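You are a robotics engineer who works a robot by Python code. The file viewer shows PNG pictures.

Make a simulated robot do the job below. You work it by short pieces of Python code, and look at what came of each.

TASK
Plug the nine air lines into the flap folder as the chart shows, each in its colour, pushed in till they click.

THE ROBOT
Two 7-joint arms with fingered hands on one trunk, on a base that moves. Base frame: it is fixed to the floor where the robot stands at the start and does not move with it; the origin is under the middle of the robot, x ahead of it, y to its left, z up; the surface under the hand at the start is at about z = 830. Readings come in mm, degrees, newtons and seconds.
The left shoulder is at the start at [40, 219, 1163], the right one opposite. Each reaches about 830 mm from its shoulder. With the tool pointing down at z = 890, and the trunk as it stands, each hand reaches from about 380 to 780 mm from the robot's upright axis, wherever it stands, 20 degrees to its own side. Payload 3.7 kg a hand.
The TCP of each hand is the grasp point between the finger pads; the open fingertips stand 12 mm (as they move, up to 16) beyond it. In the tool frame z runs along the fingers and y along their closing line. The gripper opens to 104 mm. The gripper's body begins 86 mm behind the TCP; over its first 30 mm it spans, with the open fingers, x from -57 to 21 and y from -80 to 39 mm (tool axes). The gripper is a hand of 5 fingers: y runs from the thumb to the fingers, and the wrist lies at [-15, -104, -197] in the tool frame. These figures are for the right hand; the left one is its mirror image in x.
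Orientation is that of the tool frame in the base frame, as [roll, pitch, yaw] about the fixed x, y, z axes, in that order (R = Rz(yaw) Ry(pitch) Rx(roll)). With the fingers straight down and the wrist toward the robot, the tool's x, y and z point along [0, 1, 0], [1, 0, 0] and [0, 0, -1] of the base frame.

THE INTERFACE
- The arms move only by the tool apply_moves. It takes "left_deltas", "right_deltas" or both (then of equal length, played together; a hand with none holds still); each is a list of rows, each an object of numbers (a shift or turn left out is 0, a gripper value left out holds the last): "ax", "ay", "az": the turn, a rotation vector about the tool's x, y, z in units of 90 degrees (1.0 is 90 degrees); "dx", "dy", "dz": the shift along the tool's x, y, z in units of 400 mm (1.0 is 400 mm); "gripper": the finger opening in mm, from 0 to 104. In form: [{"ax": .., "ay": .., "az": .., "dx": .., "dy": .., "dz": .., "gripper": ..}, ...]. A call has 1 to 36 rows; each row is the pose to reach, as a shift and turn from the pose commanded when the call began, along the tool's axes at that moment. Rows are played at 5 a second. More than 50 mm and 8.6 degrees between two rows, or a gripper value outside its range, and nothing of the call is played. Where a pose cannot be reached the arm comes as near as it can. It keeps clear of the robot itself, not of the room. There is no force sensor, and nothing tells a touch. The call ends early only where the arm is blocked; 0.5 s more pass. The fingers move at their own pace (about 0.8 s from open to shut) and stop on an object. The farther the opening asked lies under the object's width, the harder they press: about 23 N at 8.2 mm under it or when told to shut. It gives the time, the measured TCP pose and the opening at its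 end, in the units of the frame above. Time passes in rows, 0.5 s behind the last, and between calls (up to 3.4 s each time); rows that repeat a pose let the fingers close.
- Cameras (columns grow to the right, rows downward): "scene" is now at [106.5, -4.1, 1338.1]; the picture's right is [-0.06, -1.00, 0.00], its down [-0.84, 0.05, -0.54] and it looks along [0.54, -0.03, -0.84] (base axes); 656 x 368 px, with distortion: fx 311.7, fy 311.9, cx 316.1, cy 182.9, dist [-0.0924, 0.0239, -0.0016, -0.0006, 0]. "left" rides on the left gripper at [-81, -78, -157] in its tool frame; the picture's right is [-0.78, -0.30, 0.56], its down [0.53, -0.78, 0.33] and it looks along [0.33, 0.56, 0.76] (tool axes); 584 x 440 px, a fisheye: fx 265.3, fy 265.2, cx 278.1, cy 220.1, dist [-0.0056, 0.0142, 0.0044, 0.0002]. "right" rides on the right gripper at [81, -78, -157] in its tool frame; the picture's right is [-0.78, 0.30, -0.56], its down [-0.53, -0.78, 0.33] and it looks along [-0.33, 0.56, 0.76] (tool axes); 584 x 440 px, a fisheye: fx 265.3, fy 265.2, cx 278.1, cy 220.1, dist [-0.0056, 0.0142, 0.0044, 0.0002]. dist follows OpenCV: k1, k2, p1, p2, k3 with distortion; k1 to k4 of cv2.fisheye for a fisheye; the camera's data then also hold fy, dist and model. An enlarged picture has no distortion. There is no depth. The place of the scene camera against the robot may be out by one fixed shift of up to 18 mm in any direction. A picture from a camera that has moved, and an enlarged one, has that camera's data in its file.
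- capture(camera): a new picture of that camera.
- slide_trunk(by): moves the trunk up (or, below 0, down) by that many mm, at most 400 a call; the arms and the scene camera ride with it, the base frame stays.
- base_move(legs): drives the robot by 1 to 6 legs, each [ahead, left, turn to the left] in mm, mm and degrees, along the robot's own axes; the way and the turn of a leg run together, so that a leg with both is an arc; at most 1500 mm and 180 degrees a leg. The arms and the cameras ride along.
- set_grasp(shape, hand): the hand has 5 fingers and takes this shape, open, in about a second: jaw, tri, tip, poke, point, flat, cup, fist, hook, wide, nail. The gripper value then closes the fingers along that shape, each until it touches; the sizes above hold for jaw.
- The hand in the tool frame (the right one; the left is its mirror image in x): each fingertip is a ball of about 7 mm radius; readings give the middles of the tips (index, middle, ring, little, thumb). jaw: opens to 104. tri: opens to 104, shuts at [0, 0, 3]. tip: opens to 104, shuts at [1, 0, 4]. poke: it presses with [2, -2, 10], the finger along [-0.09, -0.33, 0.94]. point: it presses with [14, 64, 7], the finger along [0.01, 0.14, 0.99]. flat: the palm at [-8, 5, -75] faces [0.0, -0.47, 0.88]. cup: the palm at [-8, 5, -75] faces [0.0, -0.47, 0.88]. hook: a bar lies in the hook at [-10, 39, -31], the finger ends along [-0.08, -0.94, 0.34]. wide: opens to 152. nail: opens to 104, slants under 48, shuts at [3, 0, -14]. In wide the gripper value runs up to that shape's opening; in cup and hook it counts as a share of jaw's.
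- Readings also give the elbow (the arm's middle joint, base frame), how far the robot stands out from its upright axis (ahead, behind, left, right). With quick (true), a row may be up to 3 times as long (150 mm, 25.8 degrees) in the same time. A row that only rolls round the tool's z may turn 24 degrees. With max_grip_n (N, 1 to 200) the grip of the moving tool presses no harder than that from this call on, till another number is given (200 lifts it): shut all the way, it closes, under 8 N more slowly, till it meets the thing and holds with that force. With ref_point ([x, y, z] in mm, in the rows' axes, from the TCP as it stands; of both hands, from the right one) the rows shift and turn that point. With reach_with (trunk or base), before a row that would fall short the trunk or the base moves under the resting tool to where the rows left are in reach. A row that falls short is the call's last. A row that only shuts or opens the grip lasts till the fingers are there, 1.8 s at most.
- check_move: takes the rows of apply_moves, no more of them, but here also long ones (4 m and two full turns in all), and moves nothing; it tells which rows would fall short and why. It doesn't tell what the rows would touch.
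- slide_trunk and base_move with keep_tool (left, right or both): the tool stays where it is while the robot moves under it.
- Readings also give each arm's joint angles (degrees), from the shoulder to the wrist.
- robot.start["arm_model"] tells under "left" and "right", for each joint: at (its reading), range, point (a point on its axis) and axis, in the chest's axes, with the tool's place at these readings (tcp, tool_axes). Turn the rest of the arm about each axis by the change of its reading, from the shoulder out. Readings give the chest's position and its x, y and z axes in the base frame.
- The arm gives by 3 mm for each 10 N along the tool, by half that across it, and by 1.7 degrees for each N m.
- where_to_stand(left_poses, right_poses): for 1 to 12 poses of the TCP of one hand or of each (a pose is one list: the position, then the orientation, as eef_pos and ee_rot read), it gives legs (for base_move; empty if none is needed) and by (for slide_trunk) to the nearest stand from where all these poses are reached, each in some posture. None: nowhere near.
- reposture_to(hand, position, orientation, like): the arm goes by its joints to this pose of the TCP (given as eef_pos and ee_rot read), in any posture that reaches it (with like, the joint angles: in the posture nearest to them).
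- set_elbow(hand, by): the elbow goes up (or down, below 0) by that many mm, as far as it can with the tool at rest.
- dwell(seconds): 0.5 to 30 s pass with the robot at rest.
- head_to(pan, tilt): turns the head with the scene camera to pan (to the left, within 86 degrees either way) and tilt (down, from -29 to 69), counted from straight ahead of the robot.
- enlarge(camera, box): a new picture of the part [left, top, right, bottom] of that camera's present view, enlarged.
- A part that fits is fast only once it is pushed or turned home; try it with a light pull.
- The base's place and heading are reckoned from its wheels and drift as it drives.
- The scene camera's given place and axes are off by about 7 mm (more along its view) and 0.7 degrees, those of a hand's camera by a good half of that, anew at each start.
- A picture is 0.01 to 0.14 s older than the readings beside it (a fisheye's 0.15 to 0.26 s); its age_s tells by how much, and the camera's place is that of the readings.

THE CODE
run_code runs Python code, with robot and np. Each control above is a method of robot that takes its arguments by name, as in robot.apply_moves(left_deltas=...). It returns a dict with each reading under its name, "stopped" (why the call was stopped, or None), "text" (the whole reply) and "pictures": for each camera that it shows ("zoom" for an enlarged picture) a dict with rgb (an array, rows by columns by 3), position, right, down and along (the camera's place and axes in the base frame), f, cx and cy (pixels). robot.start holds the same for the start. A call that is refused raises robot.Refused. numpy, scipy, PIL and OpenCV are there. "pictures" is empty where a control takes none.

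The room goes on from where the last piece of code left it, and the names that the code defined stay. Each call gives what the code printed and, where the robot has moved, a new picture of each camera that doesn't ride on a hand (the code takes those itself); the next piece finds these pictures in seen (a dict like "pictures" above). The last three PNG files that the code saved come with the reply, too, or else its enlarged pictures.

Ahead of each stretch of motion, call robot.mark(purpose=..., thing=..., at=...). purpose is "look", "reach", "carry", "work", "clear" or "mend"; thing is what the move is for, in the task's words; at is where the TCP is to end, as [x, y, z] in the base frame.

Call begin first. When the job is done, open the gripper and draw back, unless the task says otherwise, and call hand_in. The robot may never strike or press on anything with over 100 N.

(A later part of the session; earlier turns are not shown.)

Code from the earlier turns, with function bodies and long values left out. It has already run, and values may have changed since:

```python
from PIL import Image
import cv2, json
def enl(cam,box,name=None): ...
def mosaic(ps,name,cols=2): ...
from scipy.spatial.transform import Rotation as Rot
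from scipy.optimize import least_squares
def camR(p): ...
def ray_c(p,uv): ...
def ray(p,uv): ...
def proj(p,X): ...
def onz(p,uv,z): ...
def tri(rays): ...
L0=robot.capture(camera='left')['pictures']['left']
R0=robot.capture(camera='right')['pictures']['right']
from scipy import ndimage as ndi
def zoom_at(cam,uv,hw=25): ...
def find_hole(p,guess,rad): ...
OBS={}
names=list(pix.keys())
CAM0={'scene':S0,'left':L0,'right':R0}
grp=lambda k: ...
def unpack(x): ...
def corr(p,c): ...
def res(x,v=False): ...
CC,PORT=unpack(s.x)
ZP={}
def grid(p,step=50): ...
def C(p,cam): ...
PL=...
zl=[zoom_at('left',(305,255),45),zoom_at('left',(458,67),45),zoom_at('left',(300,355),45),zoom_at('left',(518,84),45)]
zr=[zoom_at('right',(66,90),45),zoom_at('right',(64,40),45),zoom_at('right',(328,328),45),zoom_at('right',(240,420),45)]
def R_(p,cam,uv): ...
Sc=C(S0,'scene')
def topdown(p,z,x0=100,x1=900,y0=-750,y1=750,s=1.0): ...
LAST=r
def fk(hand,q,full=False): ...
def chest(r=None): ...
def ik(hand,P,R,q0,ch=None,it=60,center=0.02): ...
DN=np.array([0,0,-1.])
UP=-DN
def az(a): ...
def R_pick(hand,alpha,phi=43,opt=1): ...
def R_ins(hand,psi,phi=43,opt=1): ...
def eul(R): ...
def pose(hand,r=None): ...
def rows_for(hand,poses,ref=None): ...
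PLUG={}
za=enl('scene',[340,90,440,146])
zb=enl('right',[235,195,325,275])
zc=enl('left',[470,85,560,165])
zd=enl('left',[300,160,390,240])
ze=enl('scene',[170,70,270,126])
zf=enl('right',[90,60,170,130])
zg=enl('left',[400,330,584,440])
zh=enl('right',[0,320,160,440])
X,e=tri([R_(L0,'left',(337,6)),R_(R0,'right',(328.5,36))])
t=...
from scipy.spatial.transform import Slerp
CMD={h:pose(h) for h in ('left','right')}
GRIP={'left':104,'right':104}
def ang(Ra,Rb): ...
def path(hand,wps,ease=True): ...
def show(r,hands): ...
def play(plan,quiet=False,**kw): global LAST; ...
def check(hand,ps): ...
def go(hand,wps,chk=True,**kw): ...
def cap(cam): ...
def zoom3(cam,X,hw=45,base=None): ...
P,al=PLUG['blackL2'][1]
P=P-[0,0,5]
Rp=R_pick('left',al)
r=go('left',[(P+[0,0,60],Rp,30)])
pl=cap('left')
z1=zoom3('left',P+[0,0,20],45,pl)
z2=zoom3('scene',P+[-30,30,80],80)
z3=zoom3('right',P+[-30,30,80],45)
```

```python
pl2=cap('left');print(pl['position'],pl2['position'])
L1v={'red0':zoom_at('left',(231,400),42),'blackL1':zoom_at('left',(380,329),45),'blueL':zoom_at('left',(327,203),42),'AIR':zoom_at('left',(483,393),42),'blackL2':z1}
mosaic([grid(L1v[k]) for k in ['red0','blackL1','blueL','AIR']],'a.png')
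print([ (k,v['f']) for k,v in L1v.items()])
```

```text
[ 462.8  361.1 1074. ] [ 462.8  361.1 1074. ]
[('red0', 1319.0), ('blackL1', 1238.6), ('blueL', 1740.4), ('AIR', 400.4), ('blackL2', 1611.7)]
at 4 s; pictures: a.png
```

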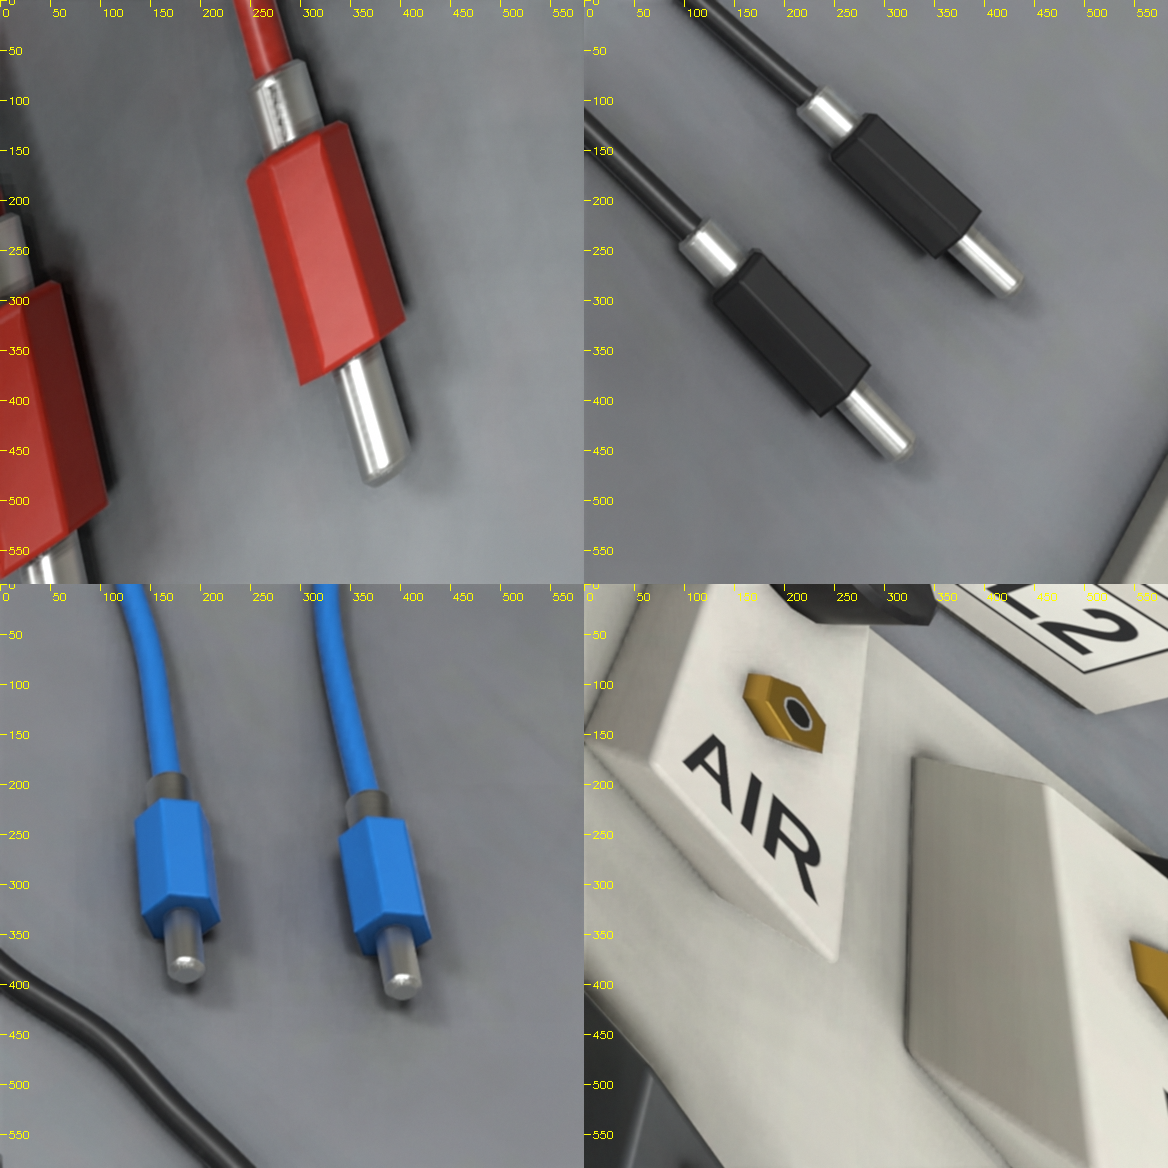

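```python
from scipy.spatial import ConvexHull
DIM=dict(hb=13.,rb=8.2,lt=14.,rt=3.6,lf=9.5,rf=4.6)
def parts(D):
    t=np.linspace(0,2*np.pi,24,endpoint=False);h=np.radians(np.arange(6)*60.)
    ring=lambda r,s,t=t:np.c_[np.full(len(t),s),r*np.cos(t),r*np.sin(t)]
    hb=D['hb']
    return [np.vstack([ring(D['rt'],hb),ring(D['rt'],hb+D['lt']-1.2),ring(D['rt']-1.4,hb+D['lt'])]),
            np.vstack([ring(D['rb'],hb,h),ring(D['rb'],-hb+.8,h),ring(D['rb']-.8,-hb,h)]),
            np.vstack([ring(D['rf'],-hb),ring(D['rf'],-hb-D['lf']+.5),ring(D['rf']-.5,-hb-D['lf'])])]
def pin(p,X):
    c=(X-p['position'])@p['R'];return c[:,:2]/c[:,2:]*p['f']+[p['cx'],p['cy']]
def prep(p):
    q=dict(p);q['R']=camR(p);q['position']=np.array(p['position'],float)
    q['sm']=ndi.gaussian_filter(p['rgb'].astype(float),(0.9,0.9,0));return q
def samples(p,c,R,D,caps=()):
    PS=parts(D);out=[];o=R.T@(p['position']-c)
    for k,V in enumerate(PS):
        uv=pin(p,V@R.T+c);H=ConvexHull(uv).vertices
        for i,j in zip(H,np.roll(H,-1)):
            e=uv[j]-uv[i];L=np.linalg.norm(e)
            if L<1e-6: continue
            n=np.array([e[1],-e[0]])/L;m=max(1,int(L/3))
            for t in (np.arange(m)+.5)/m:
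                X=V[i]*(1-t)+V[j]*t
                if k==0 and X[0]<D['hb']+.7: continue
                if k==2 and X[0]>-D['hb']-.7: continue
                d=(o-X);d/=np.linalg.norm(d);S=X+np.outer(np.arange(.6,45,.7),d);rr=np.hypot(S[:,1],S[:,2])
                occ=False
                if k!=1: occ|=np.any((abs(S[:,0])<D['hb'])&(rr<D['rb']))
                if k!=0: occ|=np.any((S[:,0]>D['hb'])&(S[:,0]<D['hb']+D['lt'])&(rr<D['rt']+.4))
                if k!=2: occ|=np.any((S[:,0]<-D['hb'])&(S[:,0]>-D['hb']-D['lf'])&(rr<D['rf']+.4))
                if k==2 and X[0]<-D['hb']-D['lf']+.3: occ|=np.any((S[:,0]<-D['hb']-D['lf'])&(rr<3.2))
                if not occ and len(caps):
                    Sw=(X+np.outer(np.arange(0,90,1.5),d))@R.T+c
                    for a,b,r in caps:
                        u=np.clip((Sw-a)@(b-a)/((b-a)@(b-a)),0,1)
                        if np.min(np.linalg.norm(Sw-a-np.outer(u,b-a),axis=1))<r: occ=True;break
                if not occ: out.append((k,i,j,t,n[0],n[1],min(1,L/3)))
    return np.array(out)
def spts(S,D):
    PS=parts(D);X=np.zeros((len(S),3))
    for k in range(3):
        m=S[:,0]==k;V=PS[k];X[m]=V[S[m,1].astype(int)]*(1-S[m,3:4])+V[S[m,2].astype(int)]*S[m,3:4]
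    return X
def edges(p,uv,n,w):
    ds=np.arange(-w-1,w+1.01,.5);Q=uv[:,None]+ds[None,:,None]*n[:,None]
    v=np.stack([ndi.map_coordinates(p['sm'][...,ch],[Q[...,1],Q[...,0]],order=1,mode='nearest') for ch in range(3)],-1)
    g=np.linalg.norm(v[:,3:]-v[:,:-3],axis=2)/1.5;dd=(ds[3:]+ds[:-3])/2
    pk=np.zeros_like(g,bool);pk[:,1:-1]=(g[:,1:-1]>=g[:,:-2])&(g[:,1:-1]>=g[:,2:])
    sc=np.sqrt(g)*pk*np.exp(-(dd/w)**2);k=sc.argmax(1);gm=(g*pk)[np.arange(len(g)),k]
    ins=(uv[:,0]>2)&(uv[:,1]>2)&(uv[:,0]<p['rgb'].shape[1]-3)&(uv[:,1]<p['rgb'].shape[0]-3)
    return uv+dd[k][:,None]*n,np.clip((gm-2)/10,0,1)*ins
def Rplug(a,up=UP):
    a=np.array(a,float);a/=np.linalg.norm(a);y=np.cross(up,a);y/=np.linalg.norm(y);return np.array([a,y,np.cross(a,y)]).T
def fit(views,c,R,D=None,dims=False,ws=(1.6,1.2,.8,.6,.5,.4),caps=(),prior=(6,12,25),extra=None):
    D=dict(D or DIM);keys=list(D);c0,R0_=c.copy(),R.copy()
    for w in ws:
        M=[]
        for p in views:
            S=samples(p,c,R,D,caps)
            if len(S)==0: continue
            uv=pin(p,spts(S,D)@R.T+c);ppm=p['f']/((c-p['position'])@p['R'][:,2])
            tg,wt=edges(p,uv,S[:,4:6],max(2,w*ppm));M.append((p,S,tg,wt*S[:,6]**.5))
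        def un(x):
            return c+x[:3],R@Rot.from_rotvec(np.radians(x[3:6])).as_matrix(),({k:D[k]+x[6+i] for i,k in enumerate(keys)} if dims else D)
        def f(x):
            cc,RR,DD=un(x);r=[]
            for p,S,tg,wt in M:
                e=((pin(p,spts(S,DD)@RR.T+cc)-tg)*S[:,4:6]).sum(1);r.append(wt*np.sign(e)*np.sqrt(2*np.log1p((e/1.2)**2))*.5)
            rv=np.degrees(Rot.from_matrix(R0_.T@RR).as_rotvec())
            r+=[(cc-c0)/prior[0],rv/[prior[2],prior[1],prior[1]],x[6:]/2]
            if extra: r.append(extra(cc,RR))
            return np.concatenate(r)
        s=least_squares(f,np.zeros(12 if dims else 6),max_nfev=15);c,R,D=un(s.x)
    fit.cost=[(int((wt*(np.abs(((pin(p,spts(S,D)@R.T+c)-tg)*S[:,4:6]).sum(1))<1.2)).sum()),len(S)) for p,S,tg,wt in M]
    return c,R,D
def over(p,c,R,D=None,caps=(),size=40,out=420,marks=()):
    D=D or DIM;ppm=p['f']/((c-p['position'])@p['R'][:,2]);u0=pin(p,(c+R[:,0]*5)[None])[0];s=out/(2*size*ppm)
    A=np.array([[s,0,out/2-s*u0[0]],[0,s,out/2-s*u0[1]]]);im=cv2.warpAffine(p['rgb'],A,(out,out),flags=cv2.INTER_CUBIC)
    im=(255*(im/255.)**.7).astype(np.uint8)
    S=samples(p,c,R,D,caps)
    if len(S):
        for u in pin(p,spts(S,D)@R.T+c)@A[:,:2].T+A[:,2]: cv2.circle(im,(int(u[0]*8),int(u[1]*8)),6,(255,255,0),-1,cv2.LINE_AA,3)
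    for X in marks:
        u=(pin(p,np.array([X],float))@A[:,:2].T+A[:,2])[0];cv2.drawMarker(im,(int(round(u[0])),int(round(u[1]))),(255,0,255),0,9,1)
    return im
# single-view fits (for sizes), each view on its own
def init(p,t,r,z=841):
    a=onz(p,t,z);b=onz(p,r,z);return b+(a-b)*.455,Rplug(a-b)
tl=[]
for v,t,r in [(L1v['red0'],(385,470),(277,72)),(L1v['blackL1'],(432,288),(225,97)),(L1v['blackL1'],(322,453),(108,230)),(L1v['blueL'],(186,388),(167,196))]:
    p=prep(C(v,'left'));c,R=init(p,t,r)
    c,R,D=fit([p],c,R,dims=True,extra=lambda c,R:np.array([(c[2]-841)/.05,R[2,0]/.01]))
    print(c,eul(R),{k:round(x,2) for k,x in D.items()},fit.cost);tl.append(over(p,c,R,D))
mosaic(tl,'a.png')
```

```text
[450.25 367.23 841.  ] [   4.56    0.04 -117.28] {'hb': np.float64(12.22), 'rb': np.float64(7.38), 'lt': np.float64(13.24), 'rt': np.float64(3.29), 'lf': np.float64(9.46), 'rf': np.float64(4.31)} [(310, 375)]
[604.36 288.79 841.  ] [   1.88   -0.01 -102.39] {'hb': np.float64(12.01), 'rb': np.float64(7.27), 'lt': np.float64(13.84), 'rt': np.float64(3.26), 'lf': np.float64(9.72), 'rf': np.float64(4.61)} [(158, 226)]
[564.8  297.36 841.  ] [  -2.44   -0.01 -101.98] {'hb': np.float64(12.12), 'rb': np.float64(7.99), 'lt': np.float64(13.66), 'rt': np.float64(2.66), 'lf': np.float64(9.2), 'rf': np.float64(3.73)} [(160, 245)]
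[675.86 435.69 841.  ] [   0.41    0.01 -143.77] {'hb': np.float64(12.22), 'rb': np.float64(7.29), 'lt': np.float64(13.41), 'rt': np.float64(3.3), 'lf': np.float64(9.94), 'rf': np.float64(3.72)} [(165, 181)]
at 4 s; pictures: a.png
```

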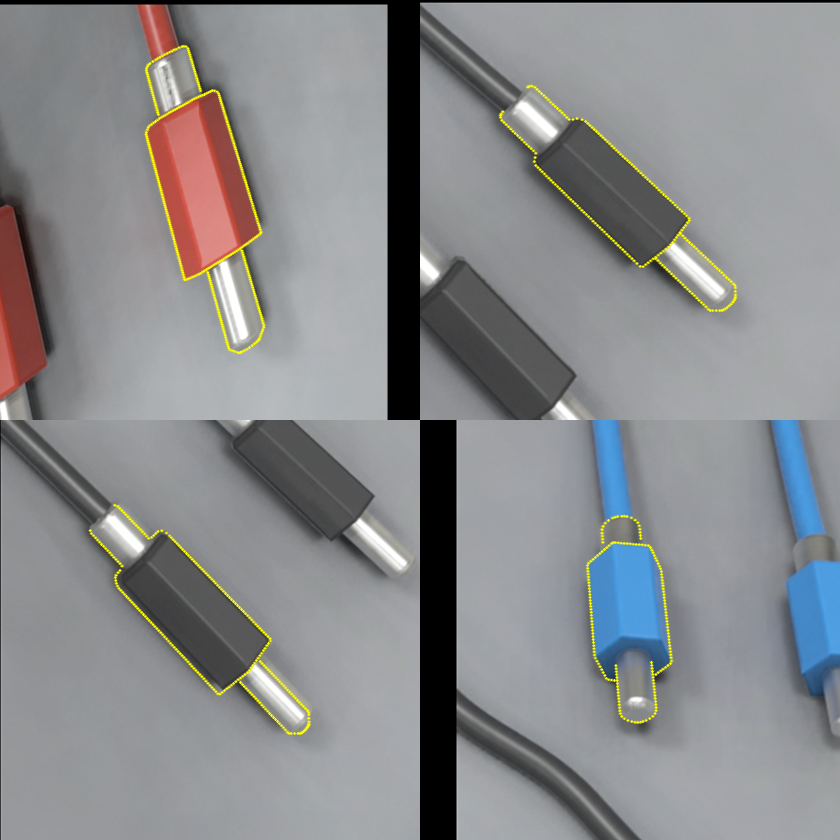

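```python
DIM=dict(hb=12.25,rb=7.4,lt=13.5,rt=3.3,lf=9.6,rf=4.3)
DB=[] # (landmark, cam, nominal pose dict, ray in camera, sigma, stand)
STAND=0
def nom(p): return {k:np.array(p[k],float) for k in('position','right','down','along')}
for (k,c),d in OBS.items(): DB.append((k,c,nom(CAM0[c]),d,.0004,0))
def add_plug(name,z,cam,c,al,sig=.0008):
    p=prep(C(z,cam));R=Rplug(az(al))
    ex=lambda c_,R_:np.array([(c_[2]-c[2])/.05,R_[2,0]/.01,R_[2,1]/.03])
    c2,R2,_=fit([p],np.array(c,float),R,ws=(5,4,3,2,1.5,1,.7,.5,.4),extra=ex,prior=(20,12,25))
    d=(c2-p['position'])@p['R'];DB.append((name,cam,nom(z),d/np.linalg.norm(d),sig,STAND));print(name,cam,c2,eul(R2)[2].round(1),fit.cost)
    return over(p,c2,R2,out=260)
tl=[]
for nm,k,i,vs in [('#red0','red',0,[(ZP['red'],'scene',0),(L1v['red0'],'left',1)]),('#red1','red',1,[(ZP['red'],'scene',0),(zl[2],'left',0)]),
   ('#bk0','blackL1',0,[(ZP['blackL1'],'scene',0),(zl[0],'left',0),(L1v['blackL1'],'left',1),(zr[0],'right',0)]),('#bk1','blackL1',1,[(ZP['blackL1'],'scene',0),(zl[0],'left',0),(L1v['blackL1'],'left',1),(zr[0],'right',0)]),
   ('#bl0','blueL',0,[(ZP['blueL'],'scene',0),(L1v['blueL'],'left',1),(zr[1],'right',0)]),('#bl1','blueL',1,[(ZP['blueL'],'scene',0),(L1v['blueL'],'left',1),(zr[1],'right',0)]),
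   ('#br0','blackR2',0,[(ZP['blackR2'],'scene',0),(zr[3],'right',0)])]:
    c,al=PLUG[k][i]
    for z,cam,near in vs: tl.append(add_plug(nm,z,cam,c+([-1.5,3,0] if near else [0,0,0]),al))
mosaic(tl,'a.png',5)
z=L1v['AIR'];h=find_hole(z,(214,128),14);print(h)
DB.append(('AIR','left',nom(z),ray_c(z,h[0])[0],.0008,0))
```

```text
#red0 scene [445.18 361.03 843.7 ] -117.2 [(112, 126)]
#red0 left [446.27 369.58 843.7 ] -119.4 [(96, 391)]
#red1 scene [409.6  379.21 843.7 ] -115.6 [(115, 129)]
#red1 left [410.21 379.5  843.7 ] -115.9 [(100, 134)]
#bk0 scene [602.5  281.07 843.7 ] -101.7 [(87, 126)]
#bk0 left [602.73 281.36 843.7 ] -101.3 [(103, 129)]
#bk0 left [602.14 288.03 843.7 ] -101.7 [(99, 229)]
#bk0 right [602.6  281.35 843.7 ] -103.5 [(43, 71)]
#bk1 scene [562.99 289.33 843.7 ] -101.9 [(92, 127)]
#bk1 left [563.41 289.58 843.7 ] -102.0 [(108, 132)]
#bk1 left [563.76 295.61 843.7 ] -101.8 [(114, 251)]
#bk1 right [563.13 289.51 843.7 ] -102.2 [(48, 77)]
#bl0 scene [675.4  430.57 843.7 ] -143.7 [(80, 95)]
#bl0 left [673.32 434.77 843.69] -144.1 [(148, 179)]
#bl0 right [675.9  430.75 843.7 ] -143.7 [(46, 61)]
#bl1 scene [699.39 398.11 843.7 ] -143.8 [(82, 92)]
#bl1 left [696.46 403.26 843.69] -144.2 [(148, 181)]
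#bl1 right [699.89 398.27 843.7 ] -143.7 [(44, 57)]
#br0 scene [ 229.45 -259.89  843.7 ] 145.5 [(145, 161)]
#br0 right [ 230.19 -260.03  843.7 ] 145.4 [(147, 201)]
(array([213.71, 129.28]), 337)
at 4 s; pictures: a.png
```

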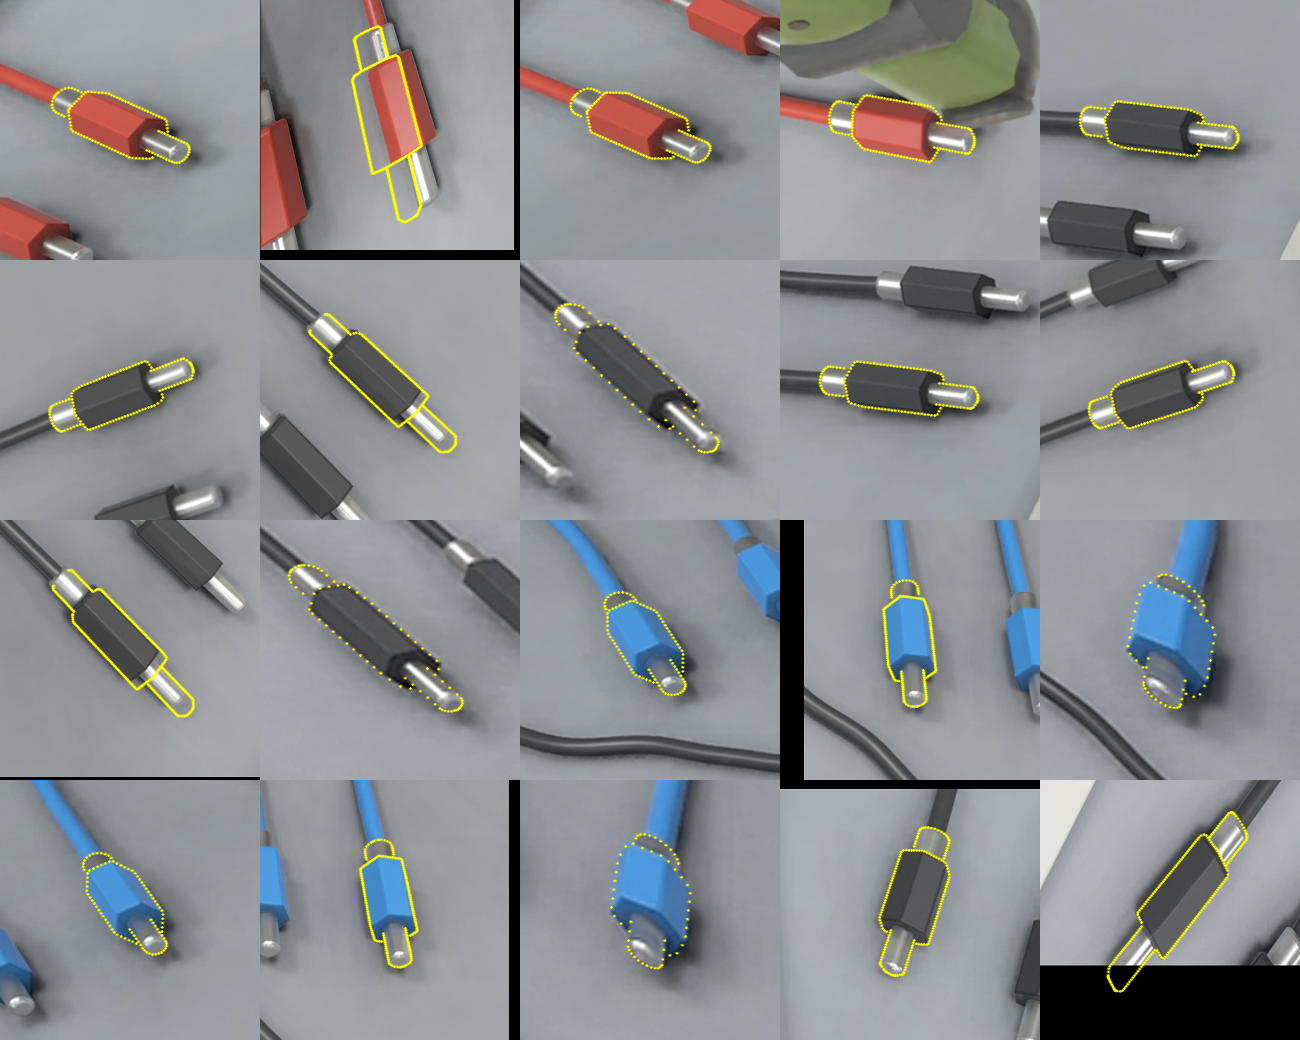

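```python
nearpos=np.array(L1v['red0']['position'])
DB=[d for d in DB if not(d[0] in('#red0','#bk0','#bk1') and d[1]=='left' and np.allclose(d[2]['position'],nearpos))]
tl=[add_plug('#red0',L1v['red0'],'left',np.array([450.25,367.23,841.]),-117.3),add_plug('#bk0',L1v['blackL1'],'left',np.array([604.36,288.79,841.]),-102),add_plug('#bk1',L1v['blackL1'],'left',np.array([564.8,297.36,841.]),-102)]
mosaic(tl,'a.png',3)
from scipy.sparse import lil_matrix
LM=dict(PORT);ZT=843.7;SO={0:np.zeros(3)}
def ba(verbose=True):
    global CC,ZT,PORT,LM
    lms=sorted({d[0] for d in DB});cams=['scene','left','right']
    vk=[];vi=[]
    for d in DB:
        key=(d[1],tuple(np.round(d[2]['position'],1)),tuple(np.round(d[2]['along'],3)),d[5])
        if key not in vk: vk.append(key)
        vi.append(vk.index(key))
    vi=np.array(vi);li=np.array([lms.index(d[0]) for d in DB]);ci=np.array([cams.index(d[1]) for d in DB]);si=np.array([d[5] for d in DB]);ns=si.max()+1
    Pn=np.array([d[2]['position'] for d in DB]);Rn=np.array([camR(d[2]) for d in DB]);Dd=np.array([d[3] for d in DB]);sg=np.array([d[4] for d in DB])
    isp=np.array([l[0]!='#' for l in lms]);nl=len(lms);nv=len(vk)
    for l in lms:
        if l not in LM:
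            d=[d for d in DB if d[0]==l][0];q=corr(d[2],CC[d[1]]);dd=camR(q)@d[3];LM[l]=q['position']+dd*(ZT-q['position'][2])/dd[2]
    def un(x):
        i=0;c=x[:18].reshape(3,6);zp,zt=x[18:20];L=np.c_[x[20:20+2*nl].reshape(nl,2),np.where(isp,zp,zt)];i=20+2*nl
        V=x[i:i+6*nv].reshape(nv,6);S=np.vstack([np.zeros((1,3)),x[i+6*nv:].reshape(-1,3)]);return c,L,V,S
    def f(x):
        c,L,V,S=un(x);X=L[li].copy();th=np.radians(S[si,2]);x0,y0=X[:,0]-400,X[:,1].copy()
        X[:,0]=400+np.cos(th)*x0-np.sin(th)*y0+S[si,0];X[:,1]=np.sin(th)*x0+np.cos(th)*y0+S[si,1]
        e=np.einsum('nij,ni->nj',Rn,X-Pn)-c[ci,:3]-V[vi,:3]
        e=Rot.from_rotvec(np.radians(c[ci,3:]+V[vi,3:])).inv().apply(e);e/=np.linalg.norm(e,axis=1,keepdims=True)
        return np.r_[((e-Dd)/sg[:,None]).ravel(),(c/np.array([[14]*3+[.5]*3,[2.5]*3+[.3]*3,[2.5]*3+[.3]*3])).ravel(),(V/np.array([.35]*3+[.07]*3)).ravel(),(S[1:]/[10,10,1.5]).ravel()]
    x0=np.r_[np.concatenate([CC[c] for c in cams]),PORT['P'][2],ZT,np.concatenate([LM[l][:2] for l in lms]),np.zeros(6*nv+3*(ns-1))]
    s=least_squares(f,x0,loss='soft_l1',f_scale=2.);c,L,V,S=un(s.x)
    CC={k:c[i] for i,k in enumerate(cams)};ZT=s.x[19]
    for i,l in enumerate(lms): LM[l]=L[i]
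    for i in range(ns): SO[i]=S[i]
    PORT={k:LM[k] for k in names}
    rr=np.linalg.norm(s.fun[:3*len(DB)].reshape(-1,3),axis=1)
    if verbose:
        sd=np.sqrt(np.diag(np.linalg.inv(s.jac.T@s.jac)))
        print(CC);print('zport %.1f zplug %.1f'%tuple(s.x[18:20]),'sd',sd[:20]);print('rms',np.sqrt((rr**2).mean()),[(DB[i][0],DB[i][1],round(rr[i],1)) for i in np.argsort(-rr)[:4]],'pose res',np.abs(V).max(0),SO)
ba()
for k in names: print(k,PORT[k])
```

```text
#red0 left [450.25 367.22 840.98] -117.2 [(291, 377)]
#bk0 left [604.21 289.1  841.  ] -101.8 [(135, 226)]
#bk1 left [565.39 297.17 841.  ] -101.9 [(151, 245)]
{'scene': array([ 11.13, -12.16,  11.35,   0.22,   0.  ,   0.17]), 'left': array([-2.5 , -1.07, -1.22,  0.07, -0.11,  0.34]), 'right': array([ 1.89,  2.62,  4.36, -0.28,  0.06, -0.41])}
zport 883.1 zplug 828.9 sd [1.49 1.66 2.17 0.11 0.13 0.17 0.95 1.14 2.06 0.13 0.12 0.17 1.51 1.37 1.83 0.13 0.12 0.17 1.83 1.93]
rms 0.24751151544690245 [('#red0', 'scene', np.float64(0.6)), ('4A', 'left', np.float64(0.6)), ('2A', 'right', np.float64(0.5)), ('4B', 'left', np.float64(0.4))] pose res [0.03 0.06 0.07 0.01 0.01 0.02] {0: array([0., 0., 0.])}
AIR [564.13 177.27 883.08]
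P [565.31  62.13 883.08]
1A [570.96  16.21 883.08]
1B [517.37  27.51 883.08]
2A [556.23 -53.86 883.08]
2B [502.67 -42.56 883.08]
3A [ 541.56 -124.02  883.08]
3B [ 487.96 -112.75  883.08]
4A [ 526.84 -194.14  883.08]
4B [ 473.23 -182.92  883.08]
K1 [435.52 194.22 883.08]
K2 [328.35 216.76 883.08]
L1 [410.96  77.41 883.08]
L2 [303.79  99.95 883.08]
M1 [386.36 -39.49 883.08]
M2 [279.29 -16.86 883.08]
N1 [ 361.74 -156.39  883.08]
N2 [ 254.57 -133.82  883.08]
at 4 s; pictures: a.png
```

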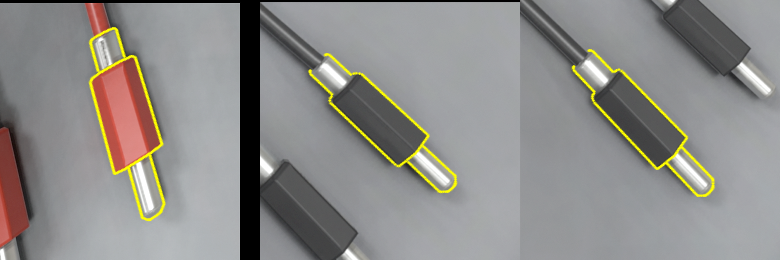

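```python
DIM=dict(hb=12.9,rb=7.8,lt=14.1,rt=3.48,lf=10.05,rf=4.5)
for k,v in PL.items():
    PLUG[k]=[]
    for t,r_ in v:
        p=C(ZP[k],'scene');a=onz(p,t,ZT);b=onz(p,r_,ZT);d=a-b
        PLUG[k].append((b+d*0.45,np.degrees(np.arctan2(d[1],d[0]))))
CAMT={'left':np.array([-81,-78,-157.]),'right':np.array([81,-78,-157.])}
def tips(hand,r=None):
    r=r or LAST;P,R=pose(hand,r);return np.array(r[hand+'_fingertips'])@R.T+P
def fcaps(hand,r=None,pad=1.):
    r=r or LAST;P,R=pose(hand,r);t=np.array(r[hand+'_fingertips']);w=lambda v:P+R@v
    return [(w(t[0]),w(t[0]+[0,14,-30]),7.5+pad),(w(t[4]),w(t[4]+[0,-14,-22]),8.5+pad),(w(t[4]+[0,-14,-22]),w(np.array([0,-45,-70.])),11+pad)]
def balls(p,X,r=7):
    im=p['rgb'].copy()
    for x in X:
        d=x-p['position'];d/=np.linalg.norm(d);e1=np.cross(d,UP);e1/=np.linalg.norm(e1);e2=np.cross(d,e1);t=np.linspace(0,6.28,40)
        for u in proj(p,x+r*(np.outer(np.cos(t),e1)+np.outer(np.sin(t),e2))): cv2.circle(im,(int(u[0]),int(u[1])),1,(255,0,255),-1)
    return im
T_=tips('left');print(T_)
za=C(zoom3('left',T_[[0,4]].mean(0),45),'left');zb=C(zoom3('scene',T_[[0,4]].mean(0),50),'scene');zc=C(zoom_at('right',(45,45),45),'right')
mosaic([balls(z,T_) for z in (za,zb,zc)],'b.png')
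c,al=PLUG['blackL2'][1]
V=[prep(C(ZP['blackL2'],'scene')),prep(C(zr[1],'right')),prep(C(z1,'left'))]
c,R,_=fit(V[:2],c,Rplug(az(al)),ws=(3,2,1.5,1,.7,.5))
print(c,eul(R),fit.cost)
mosaic([over(v,c,R) for v in V],'a.png',3)
```

```text
[[560.8  414.3  898.14]
 [512.75 416.74 929.12]
 [496.46 424.22 924.4 ]
 [485.79 430.96 922.38]
 [533.95 377.33 899.18]]
[553.34 407.13 829.56] [  6.42   3.46 -29.47] [(88, 126), (75, 129)]
at 4 s; pictures: b.png, a.png
```

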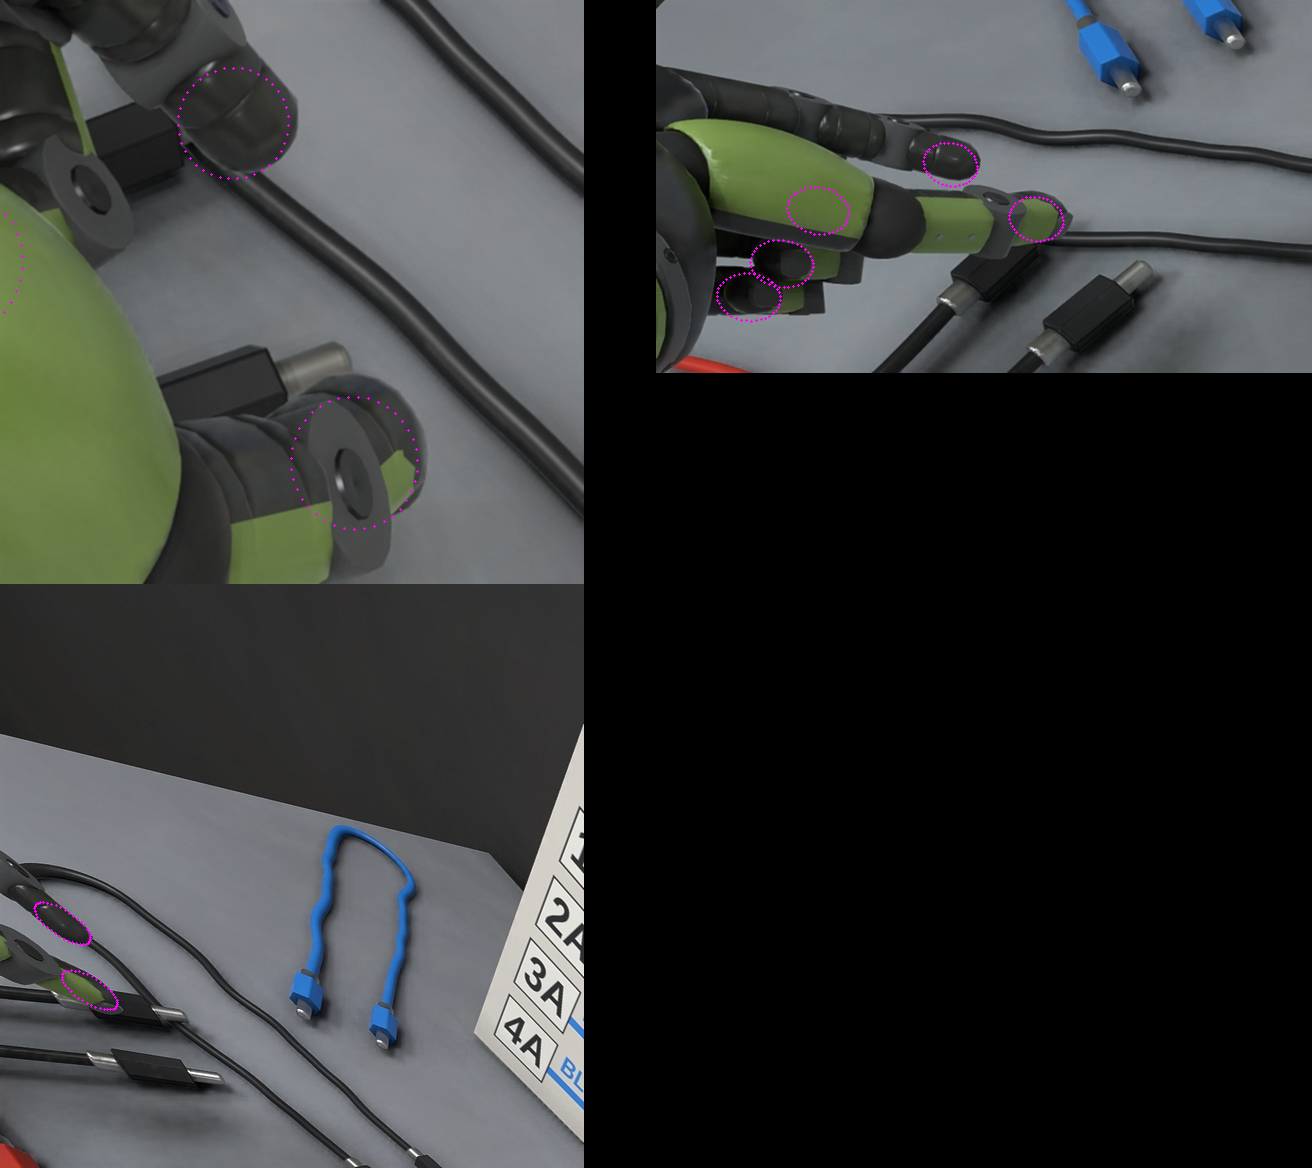

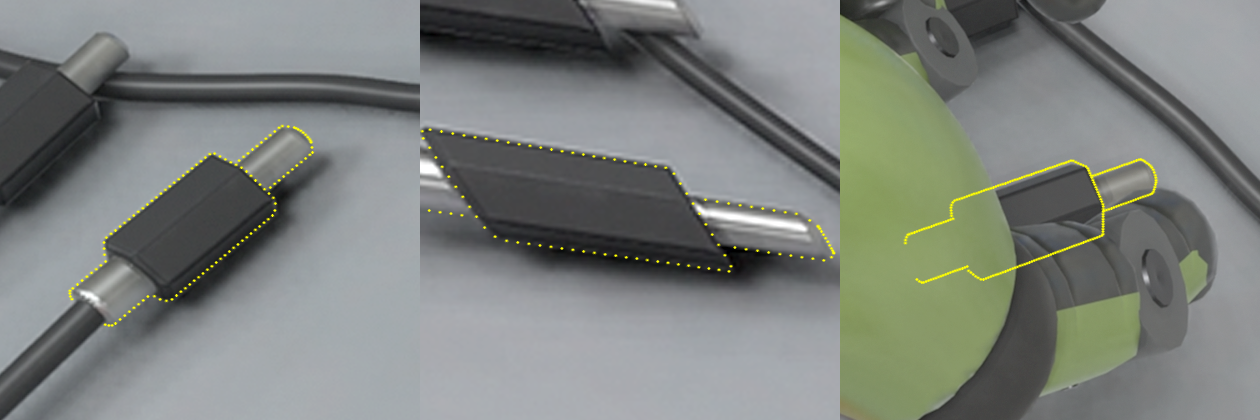

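```python
CMD['left']=pose('left')
BALL=np.array([0,-0.7,3.2])
def grasp_pose(hand,c,al,phi=43,back=1.5,dz=0.8):
    R=R_pick(hand,al,phi);return np.array(c)-az(al)*back+[0,0,dz]-R@BALL,R
cg=np.array([553.6,407.5,829.2]);alg=-30
Pg,Rg=grasp_pose('left',cg,alg)
robot.mark(purpose='reach',thing='black air line, first plug',at=list(Pg))
r=go('left',[(Pg+[0,0,18],Rg,26,28),(Pg,Rg,26,7)])
print(r['left_fingertips']);print(tips('left'))
za=C(zoom3('left',cg,45),'left');zb=C(zoom3('scene',cg+[-20,10,10],50),'scene');zc=C(zoom_at('right',(45,45),45),'right')
mosaic([za['rgb'],zb['rgb'],zc['rgb']],'a.png')
```

```text
left t 5.2 pos [550.  411.8 833. ] err [-0.76  1.85  0.66] rot err 0.32 gap 26.3 q [ 28.  68. -50. 101.  12. -46. 133.] elbow [114.7, 506.6, 1052.2] chest z 1162.1
[[0.0, 18.8, 3.8], [9.0, -4.2, -46.6], [25.1, -7.7, -55.1], [35.8, -8.7, -62.2], [0.0, -21.1, 2.1]]
[[561.67 426.76 830.21]
 [514.59 427.49 860.75]
 [497.64 433.25 855.9 ]
 [486.19 438.72 853.73]
 [540.67 392.82 831.5 ]]
at 5 s; pictures: scene, a.png
```

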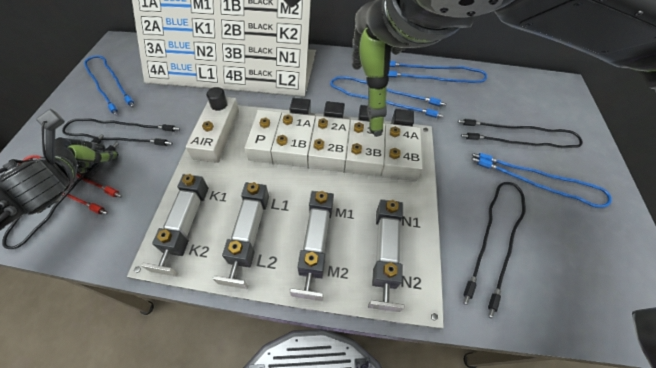

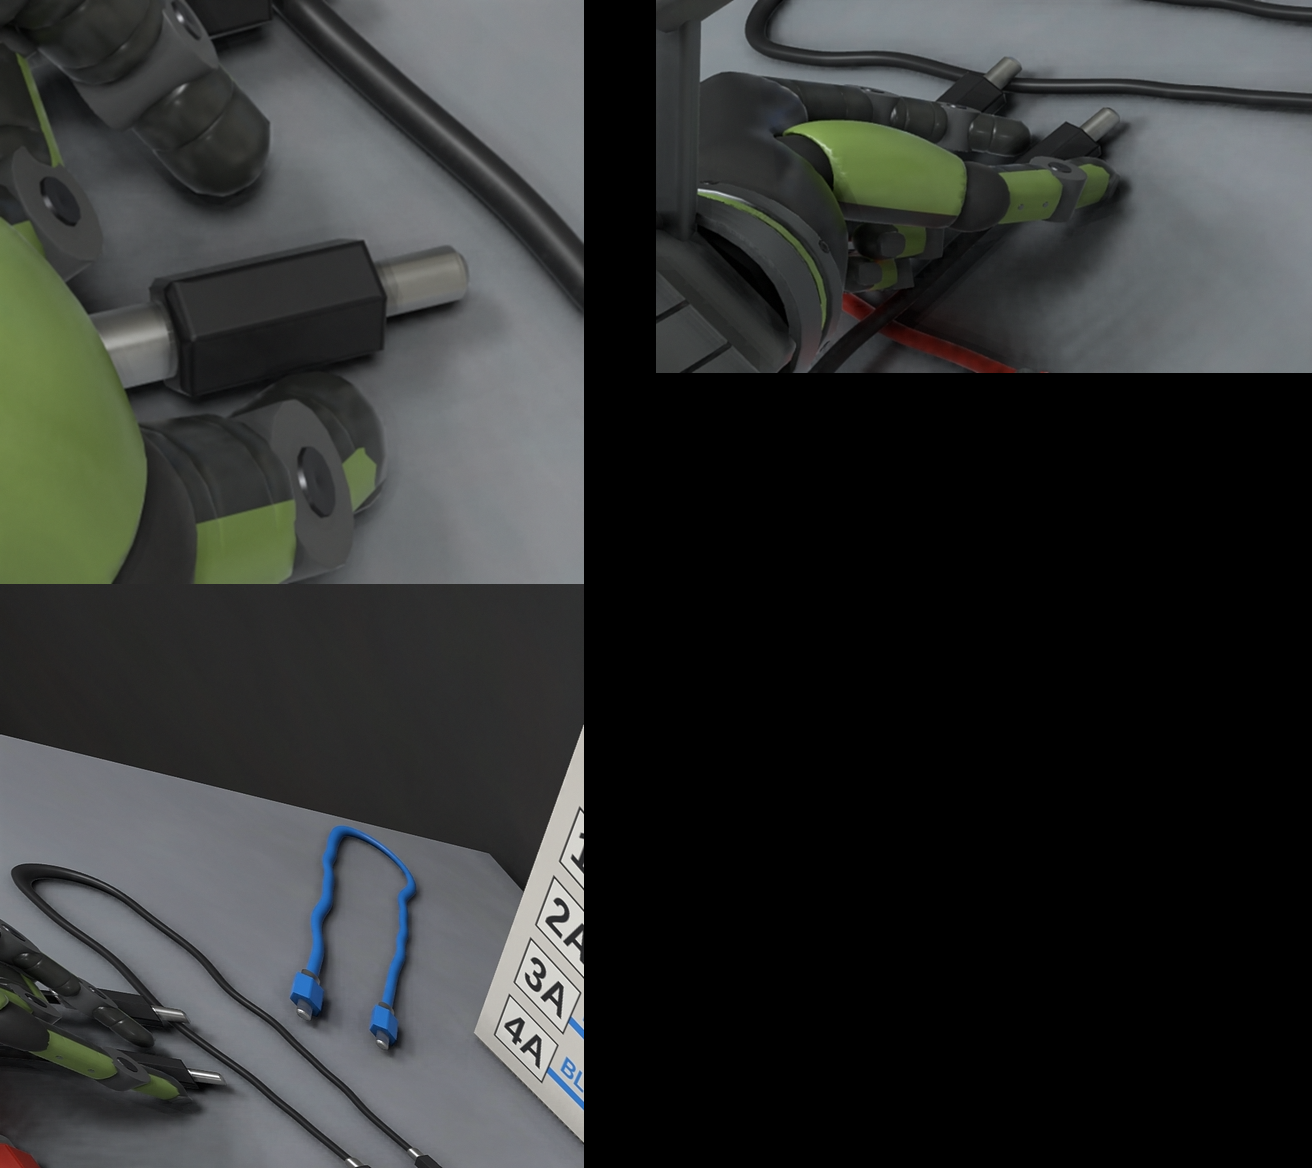

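```python
V=[prep(za),prep(zc),prep(zb)]
caps=fcaps('left')
c,R,_=fit(V,cg,Rplug(az(alg)),caps=caps,ws=(2,1.5,1,.7,.5,.4))
print(c,eul(R),fit.cost);P_,R_l=pose('left');print('in tool',R_l.T@(c-P_),R_l.T@R[:,0])
c1,R1,_=fit(V[:1],cg,Rplug(az(alg)),caps=caps,ws=(2,1.5,1,.7,.5,.4));print(c1,eul(R1),fit.cost)
mosaic([over(v,c,R,caps=caps,marks=tips('left')[[0,4]]) for v in V],'a.png',3)
```

```text
[553.51 407.32 828.82] [-15.9    3.4  -28.06] [(12, 314), (36, 77), (61, 78)]
in tool [-0.98 -2.11  6.66] [-0.69  0.04  0.73]
[553.26 406.6  830.61] [-17.     0.52 -28.98] [(23, 319)]
at 5 s; pictures: a.png
```

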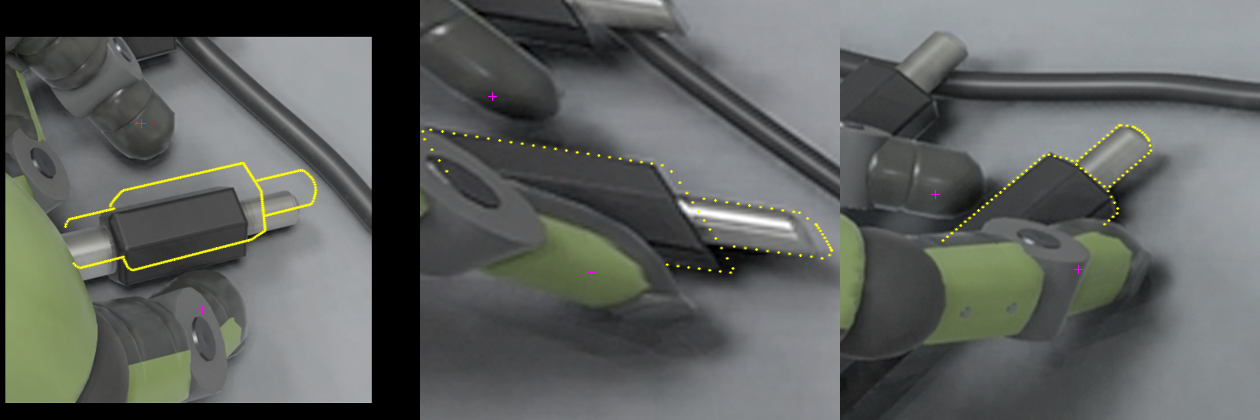

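```python
za0=zoom3('left',cg,45);za=C(za0,'left');print(za0['position'],za0['f'],za0['age_s'],za0['cx'],za0['cy'])
pa=prep(za)
a=onz(za,(465,268),826);b=onz(za,(165,335),826);print(a,b,np.linalg.norm(a-b))
c1=b+(a-b)*12.9/40;R1=Rplug(a-b)
c1,R1,_=fit([pa],c1,R1,caps=caps,ws=(2,1.5,1,.7,.5,.4),prior=(20,12,25));print(c1,eul(R1),fit.cost)
V2=[prep(C(ZP['blackL2'],'scene')),prep(C(zr[1],'right')),prep(C(z1,'left'))]
mosaic([over(v,c1,R1) for v in [pa]+V2],'a.png',2)
X,e=tri([R_(ZP['blackL2'],'scene',(449,171)),R_(zr[1],'right',(220,494)),R_(z1,'left',(427,238)),R_(za0,'left',(466,268))]);print(X,e)
```

```text
[ 469.5  366.7 1004.1] 1642.0 0.177 219.9 -37.1
[572.71 394.13 826.  ] [539.45 414.   826.  ] 38.73654525521392
[551.49 408.1  822.66] [  1.24   3.65 -28.95] [(210, 273)]
[574.65 393.54 828.73] [np.float64(0.3405507615298157), np.float64(1.1968198127974634), np.float64(1.8565630276618352), np.float64(2.9987627874263296)]
at 5 s; pictures: a.png
```

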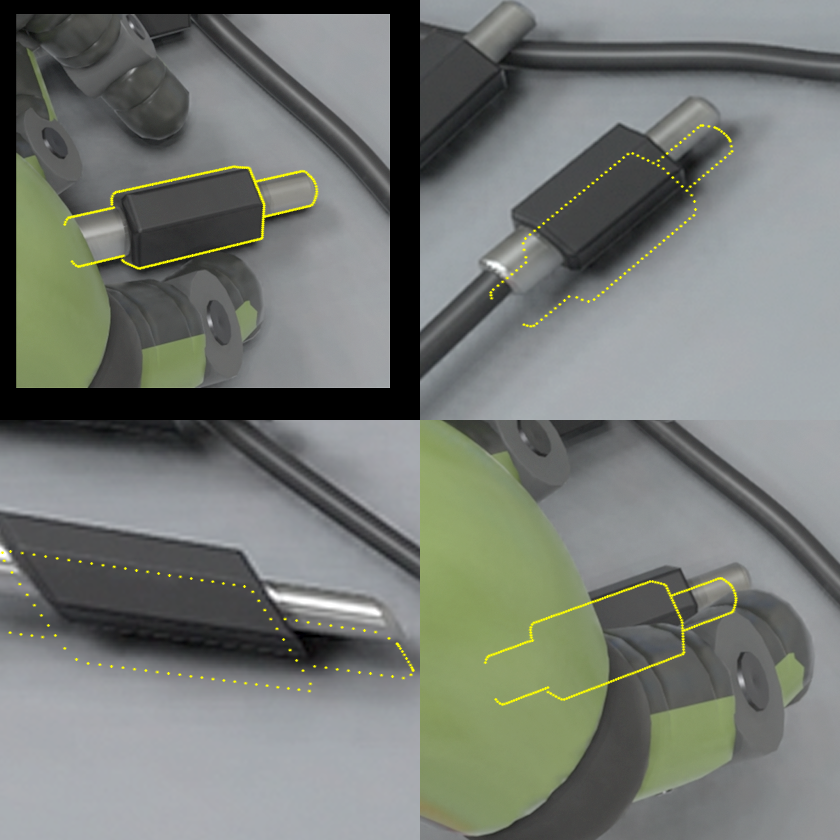

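```python
pl=cap('left');Image.fromarray(pl['rgb']).resize((1168,880),Image.LANCZOS).save('b.png')
ALS={'#bk0':-101.8,'#bk1':-101.9,'#bl0':-143.8,'#bl1':-143.8,'#red0':-117.2,'#red1':-115.7,'#br0':145.5}
tl=[];Z2={}
for k in ['#bk0','#bk1','#bl0','#bl1','#red0']:
    z=zoom3('left',LM[k],42,pl);Z2[k]=z;p=prep(C(z,'left'));tl.append(over(p,LM[k],Rplug(az(ALS[k]))))
z=zoom3('left',PORT['AIR'],42,pl);Z2['AIR']=z;p=prep(C(z,'left'));tl.append(over(p,PORT['AIR']+[0,0,12.9],Rplug(DN,az(0)),marks=[PORT['AIR']]))
mosaic(tl,'a.png',3)
```

```text
at 5 s; pictures: b.png, a.png
```

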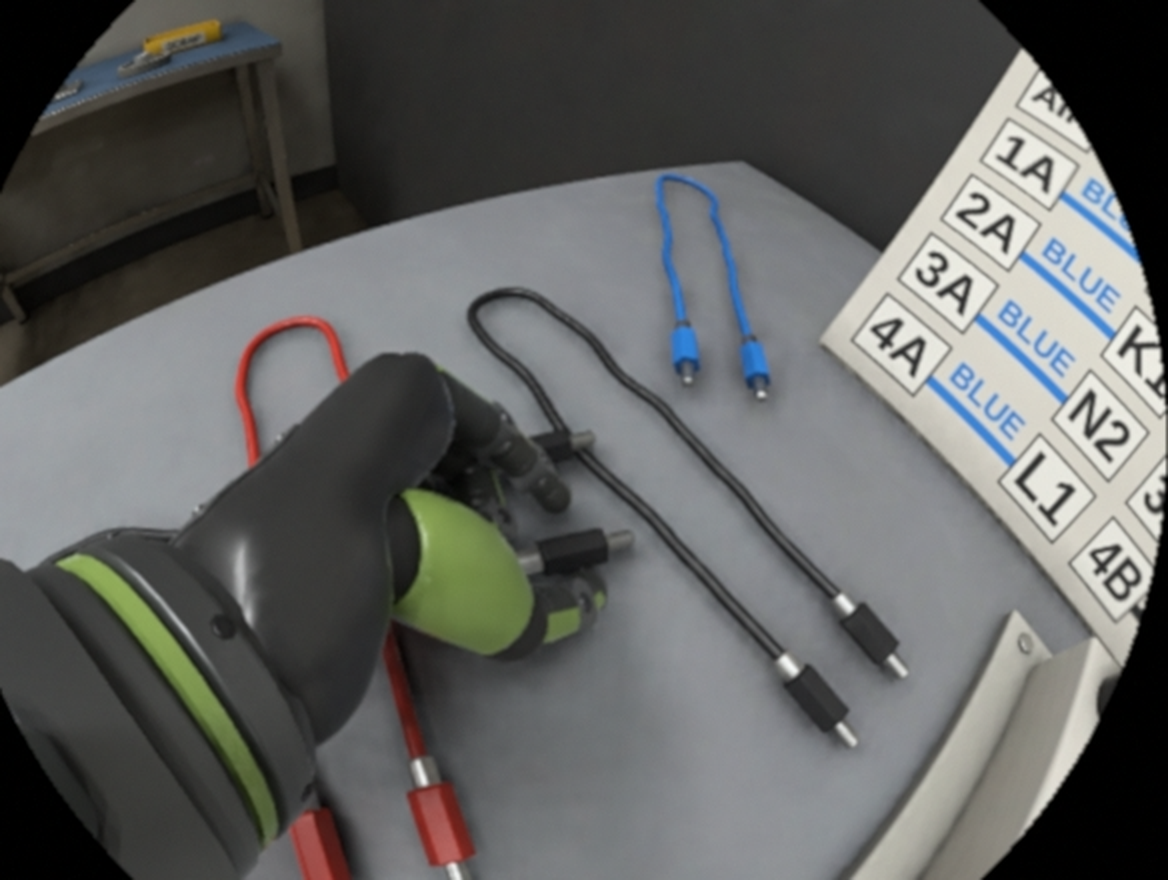

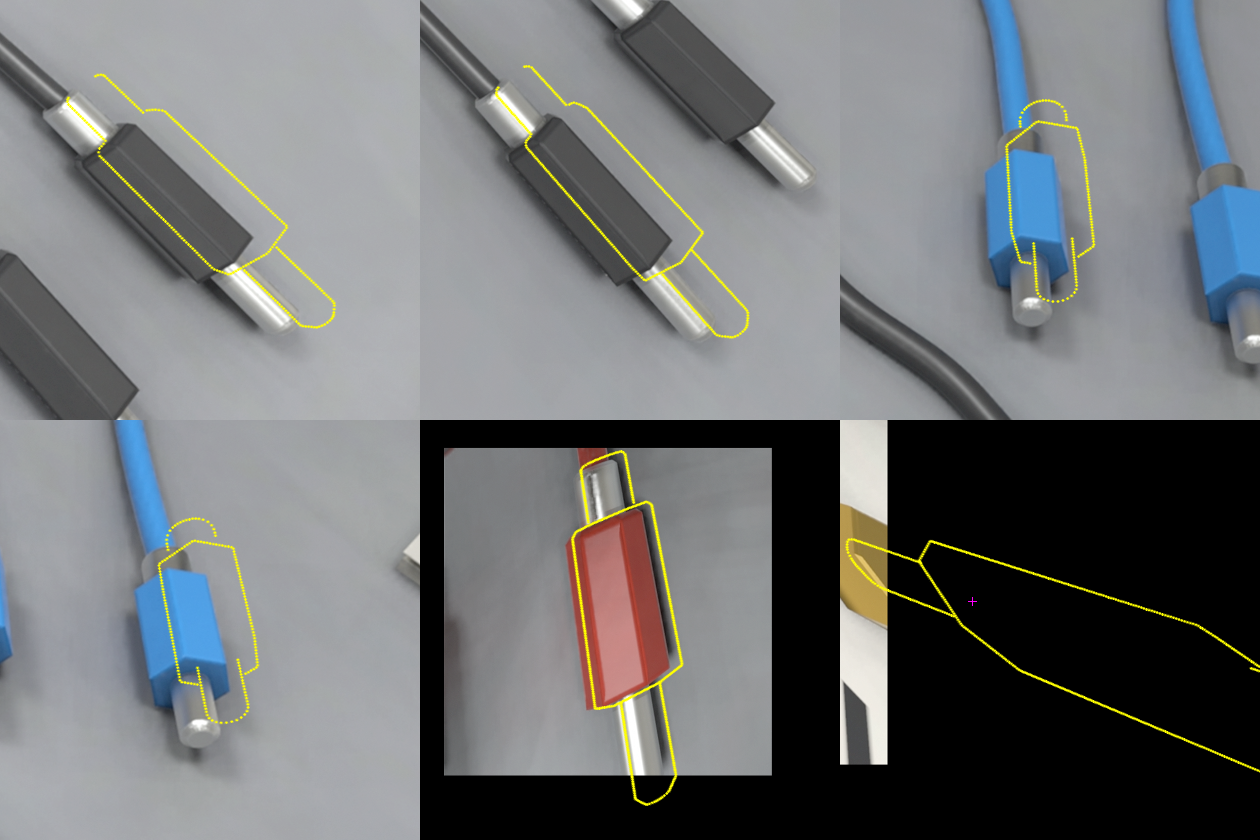

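```python
n0=len(DB);tl=[]
for k in ['#bk0','#bk1','#bl0','#bl1','#red0']:
    tl.append(add_plug(k,Z2[k],'left',LM[k]+[-1,0,-6],ALS[k]))
new=DB[n0:];DB=DB[:n0]
def pnp(obs,cam,sp=(8,1.)):
    q=corr(obs[0][2],CC[cam]);R=camR(q);P=q['position']
    def f(x):
        R2=Rot.from_rotvec(np.radians(x[3:])).as_matrix()@R;r=[]
        for d in obs:
            e=(LM[d[0]]-P-x[:3])@R2;r.append((e/np.linalg.norm(e)-d[3])/d[4])
        return np.r_[np.concatenate(r),x[:3]/sp[0],x[3:]/sp[1]]
    s=least_squares(f,np.zeros(6));return s.x,np.sqrt(np.diag(np.linalg.inv(s.jac.T@s.jac))),np.abs(s.fun[:-6]).max()
print(pnp(new,'left'))
T_=tips('left')
zb=C(zoom3('scene',T_[[0,4]].mean(0)+[-20,0,10],50),'scene');zc=C(zoom_at('right',(45,45),45),'right');zd=enl('scene',[0,100,170,240])
mosaic([balls(zb,T_),balls(zc,T_),zd['rgb']],'b.png');mosaic(tl,'a.png',5)
t=robot.capture(camera='scene');print({k:v for k,v in t.items() if k!='pictures'})
```

```text
#bk0 left [610.62 288.09 822.93] -101.6 [(169, 268)]
#bk1 left [569.91 296.46 822.93] -101.7 [(192, 315)]
#bl0 left [685.32 442.52 822.93] -143.9 [(180, 195)]
#bl1 left [709.91 408.9  822.93] -143.9 [(172, 181)]
#red0 left [448.19 370.26 822.94] -117.2 [(379, 521)]
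(array([ 1.15, -0.99,  5.23,  0.04, -0.3 , -0.13]), array([0.98, 0.85, 0.88, 0.26, 0.29, 0.05]), np.float64(0.3274955013441577))
{'stopped': None, 'text': 'taken', 'taken': ''}
at 5 s; pictures: b.png, a.png
```

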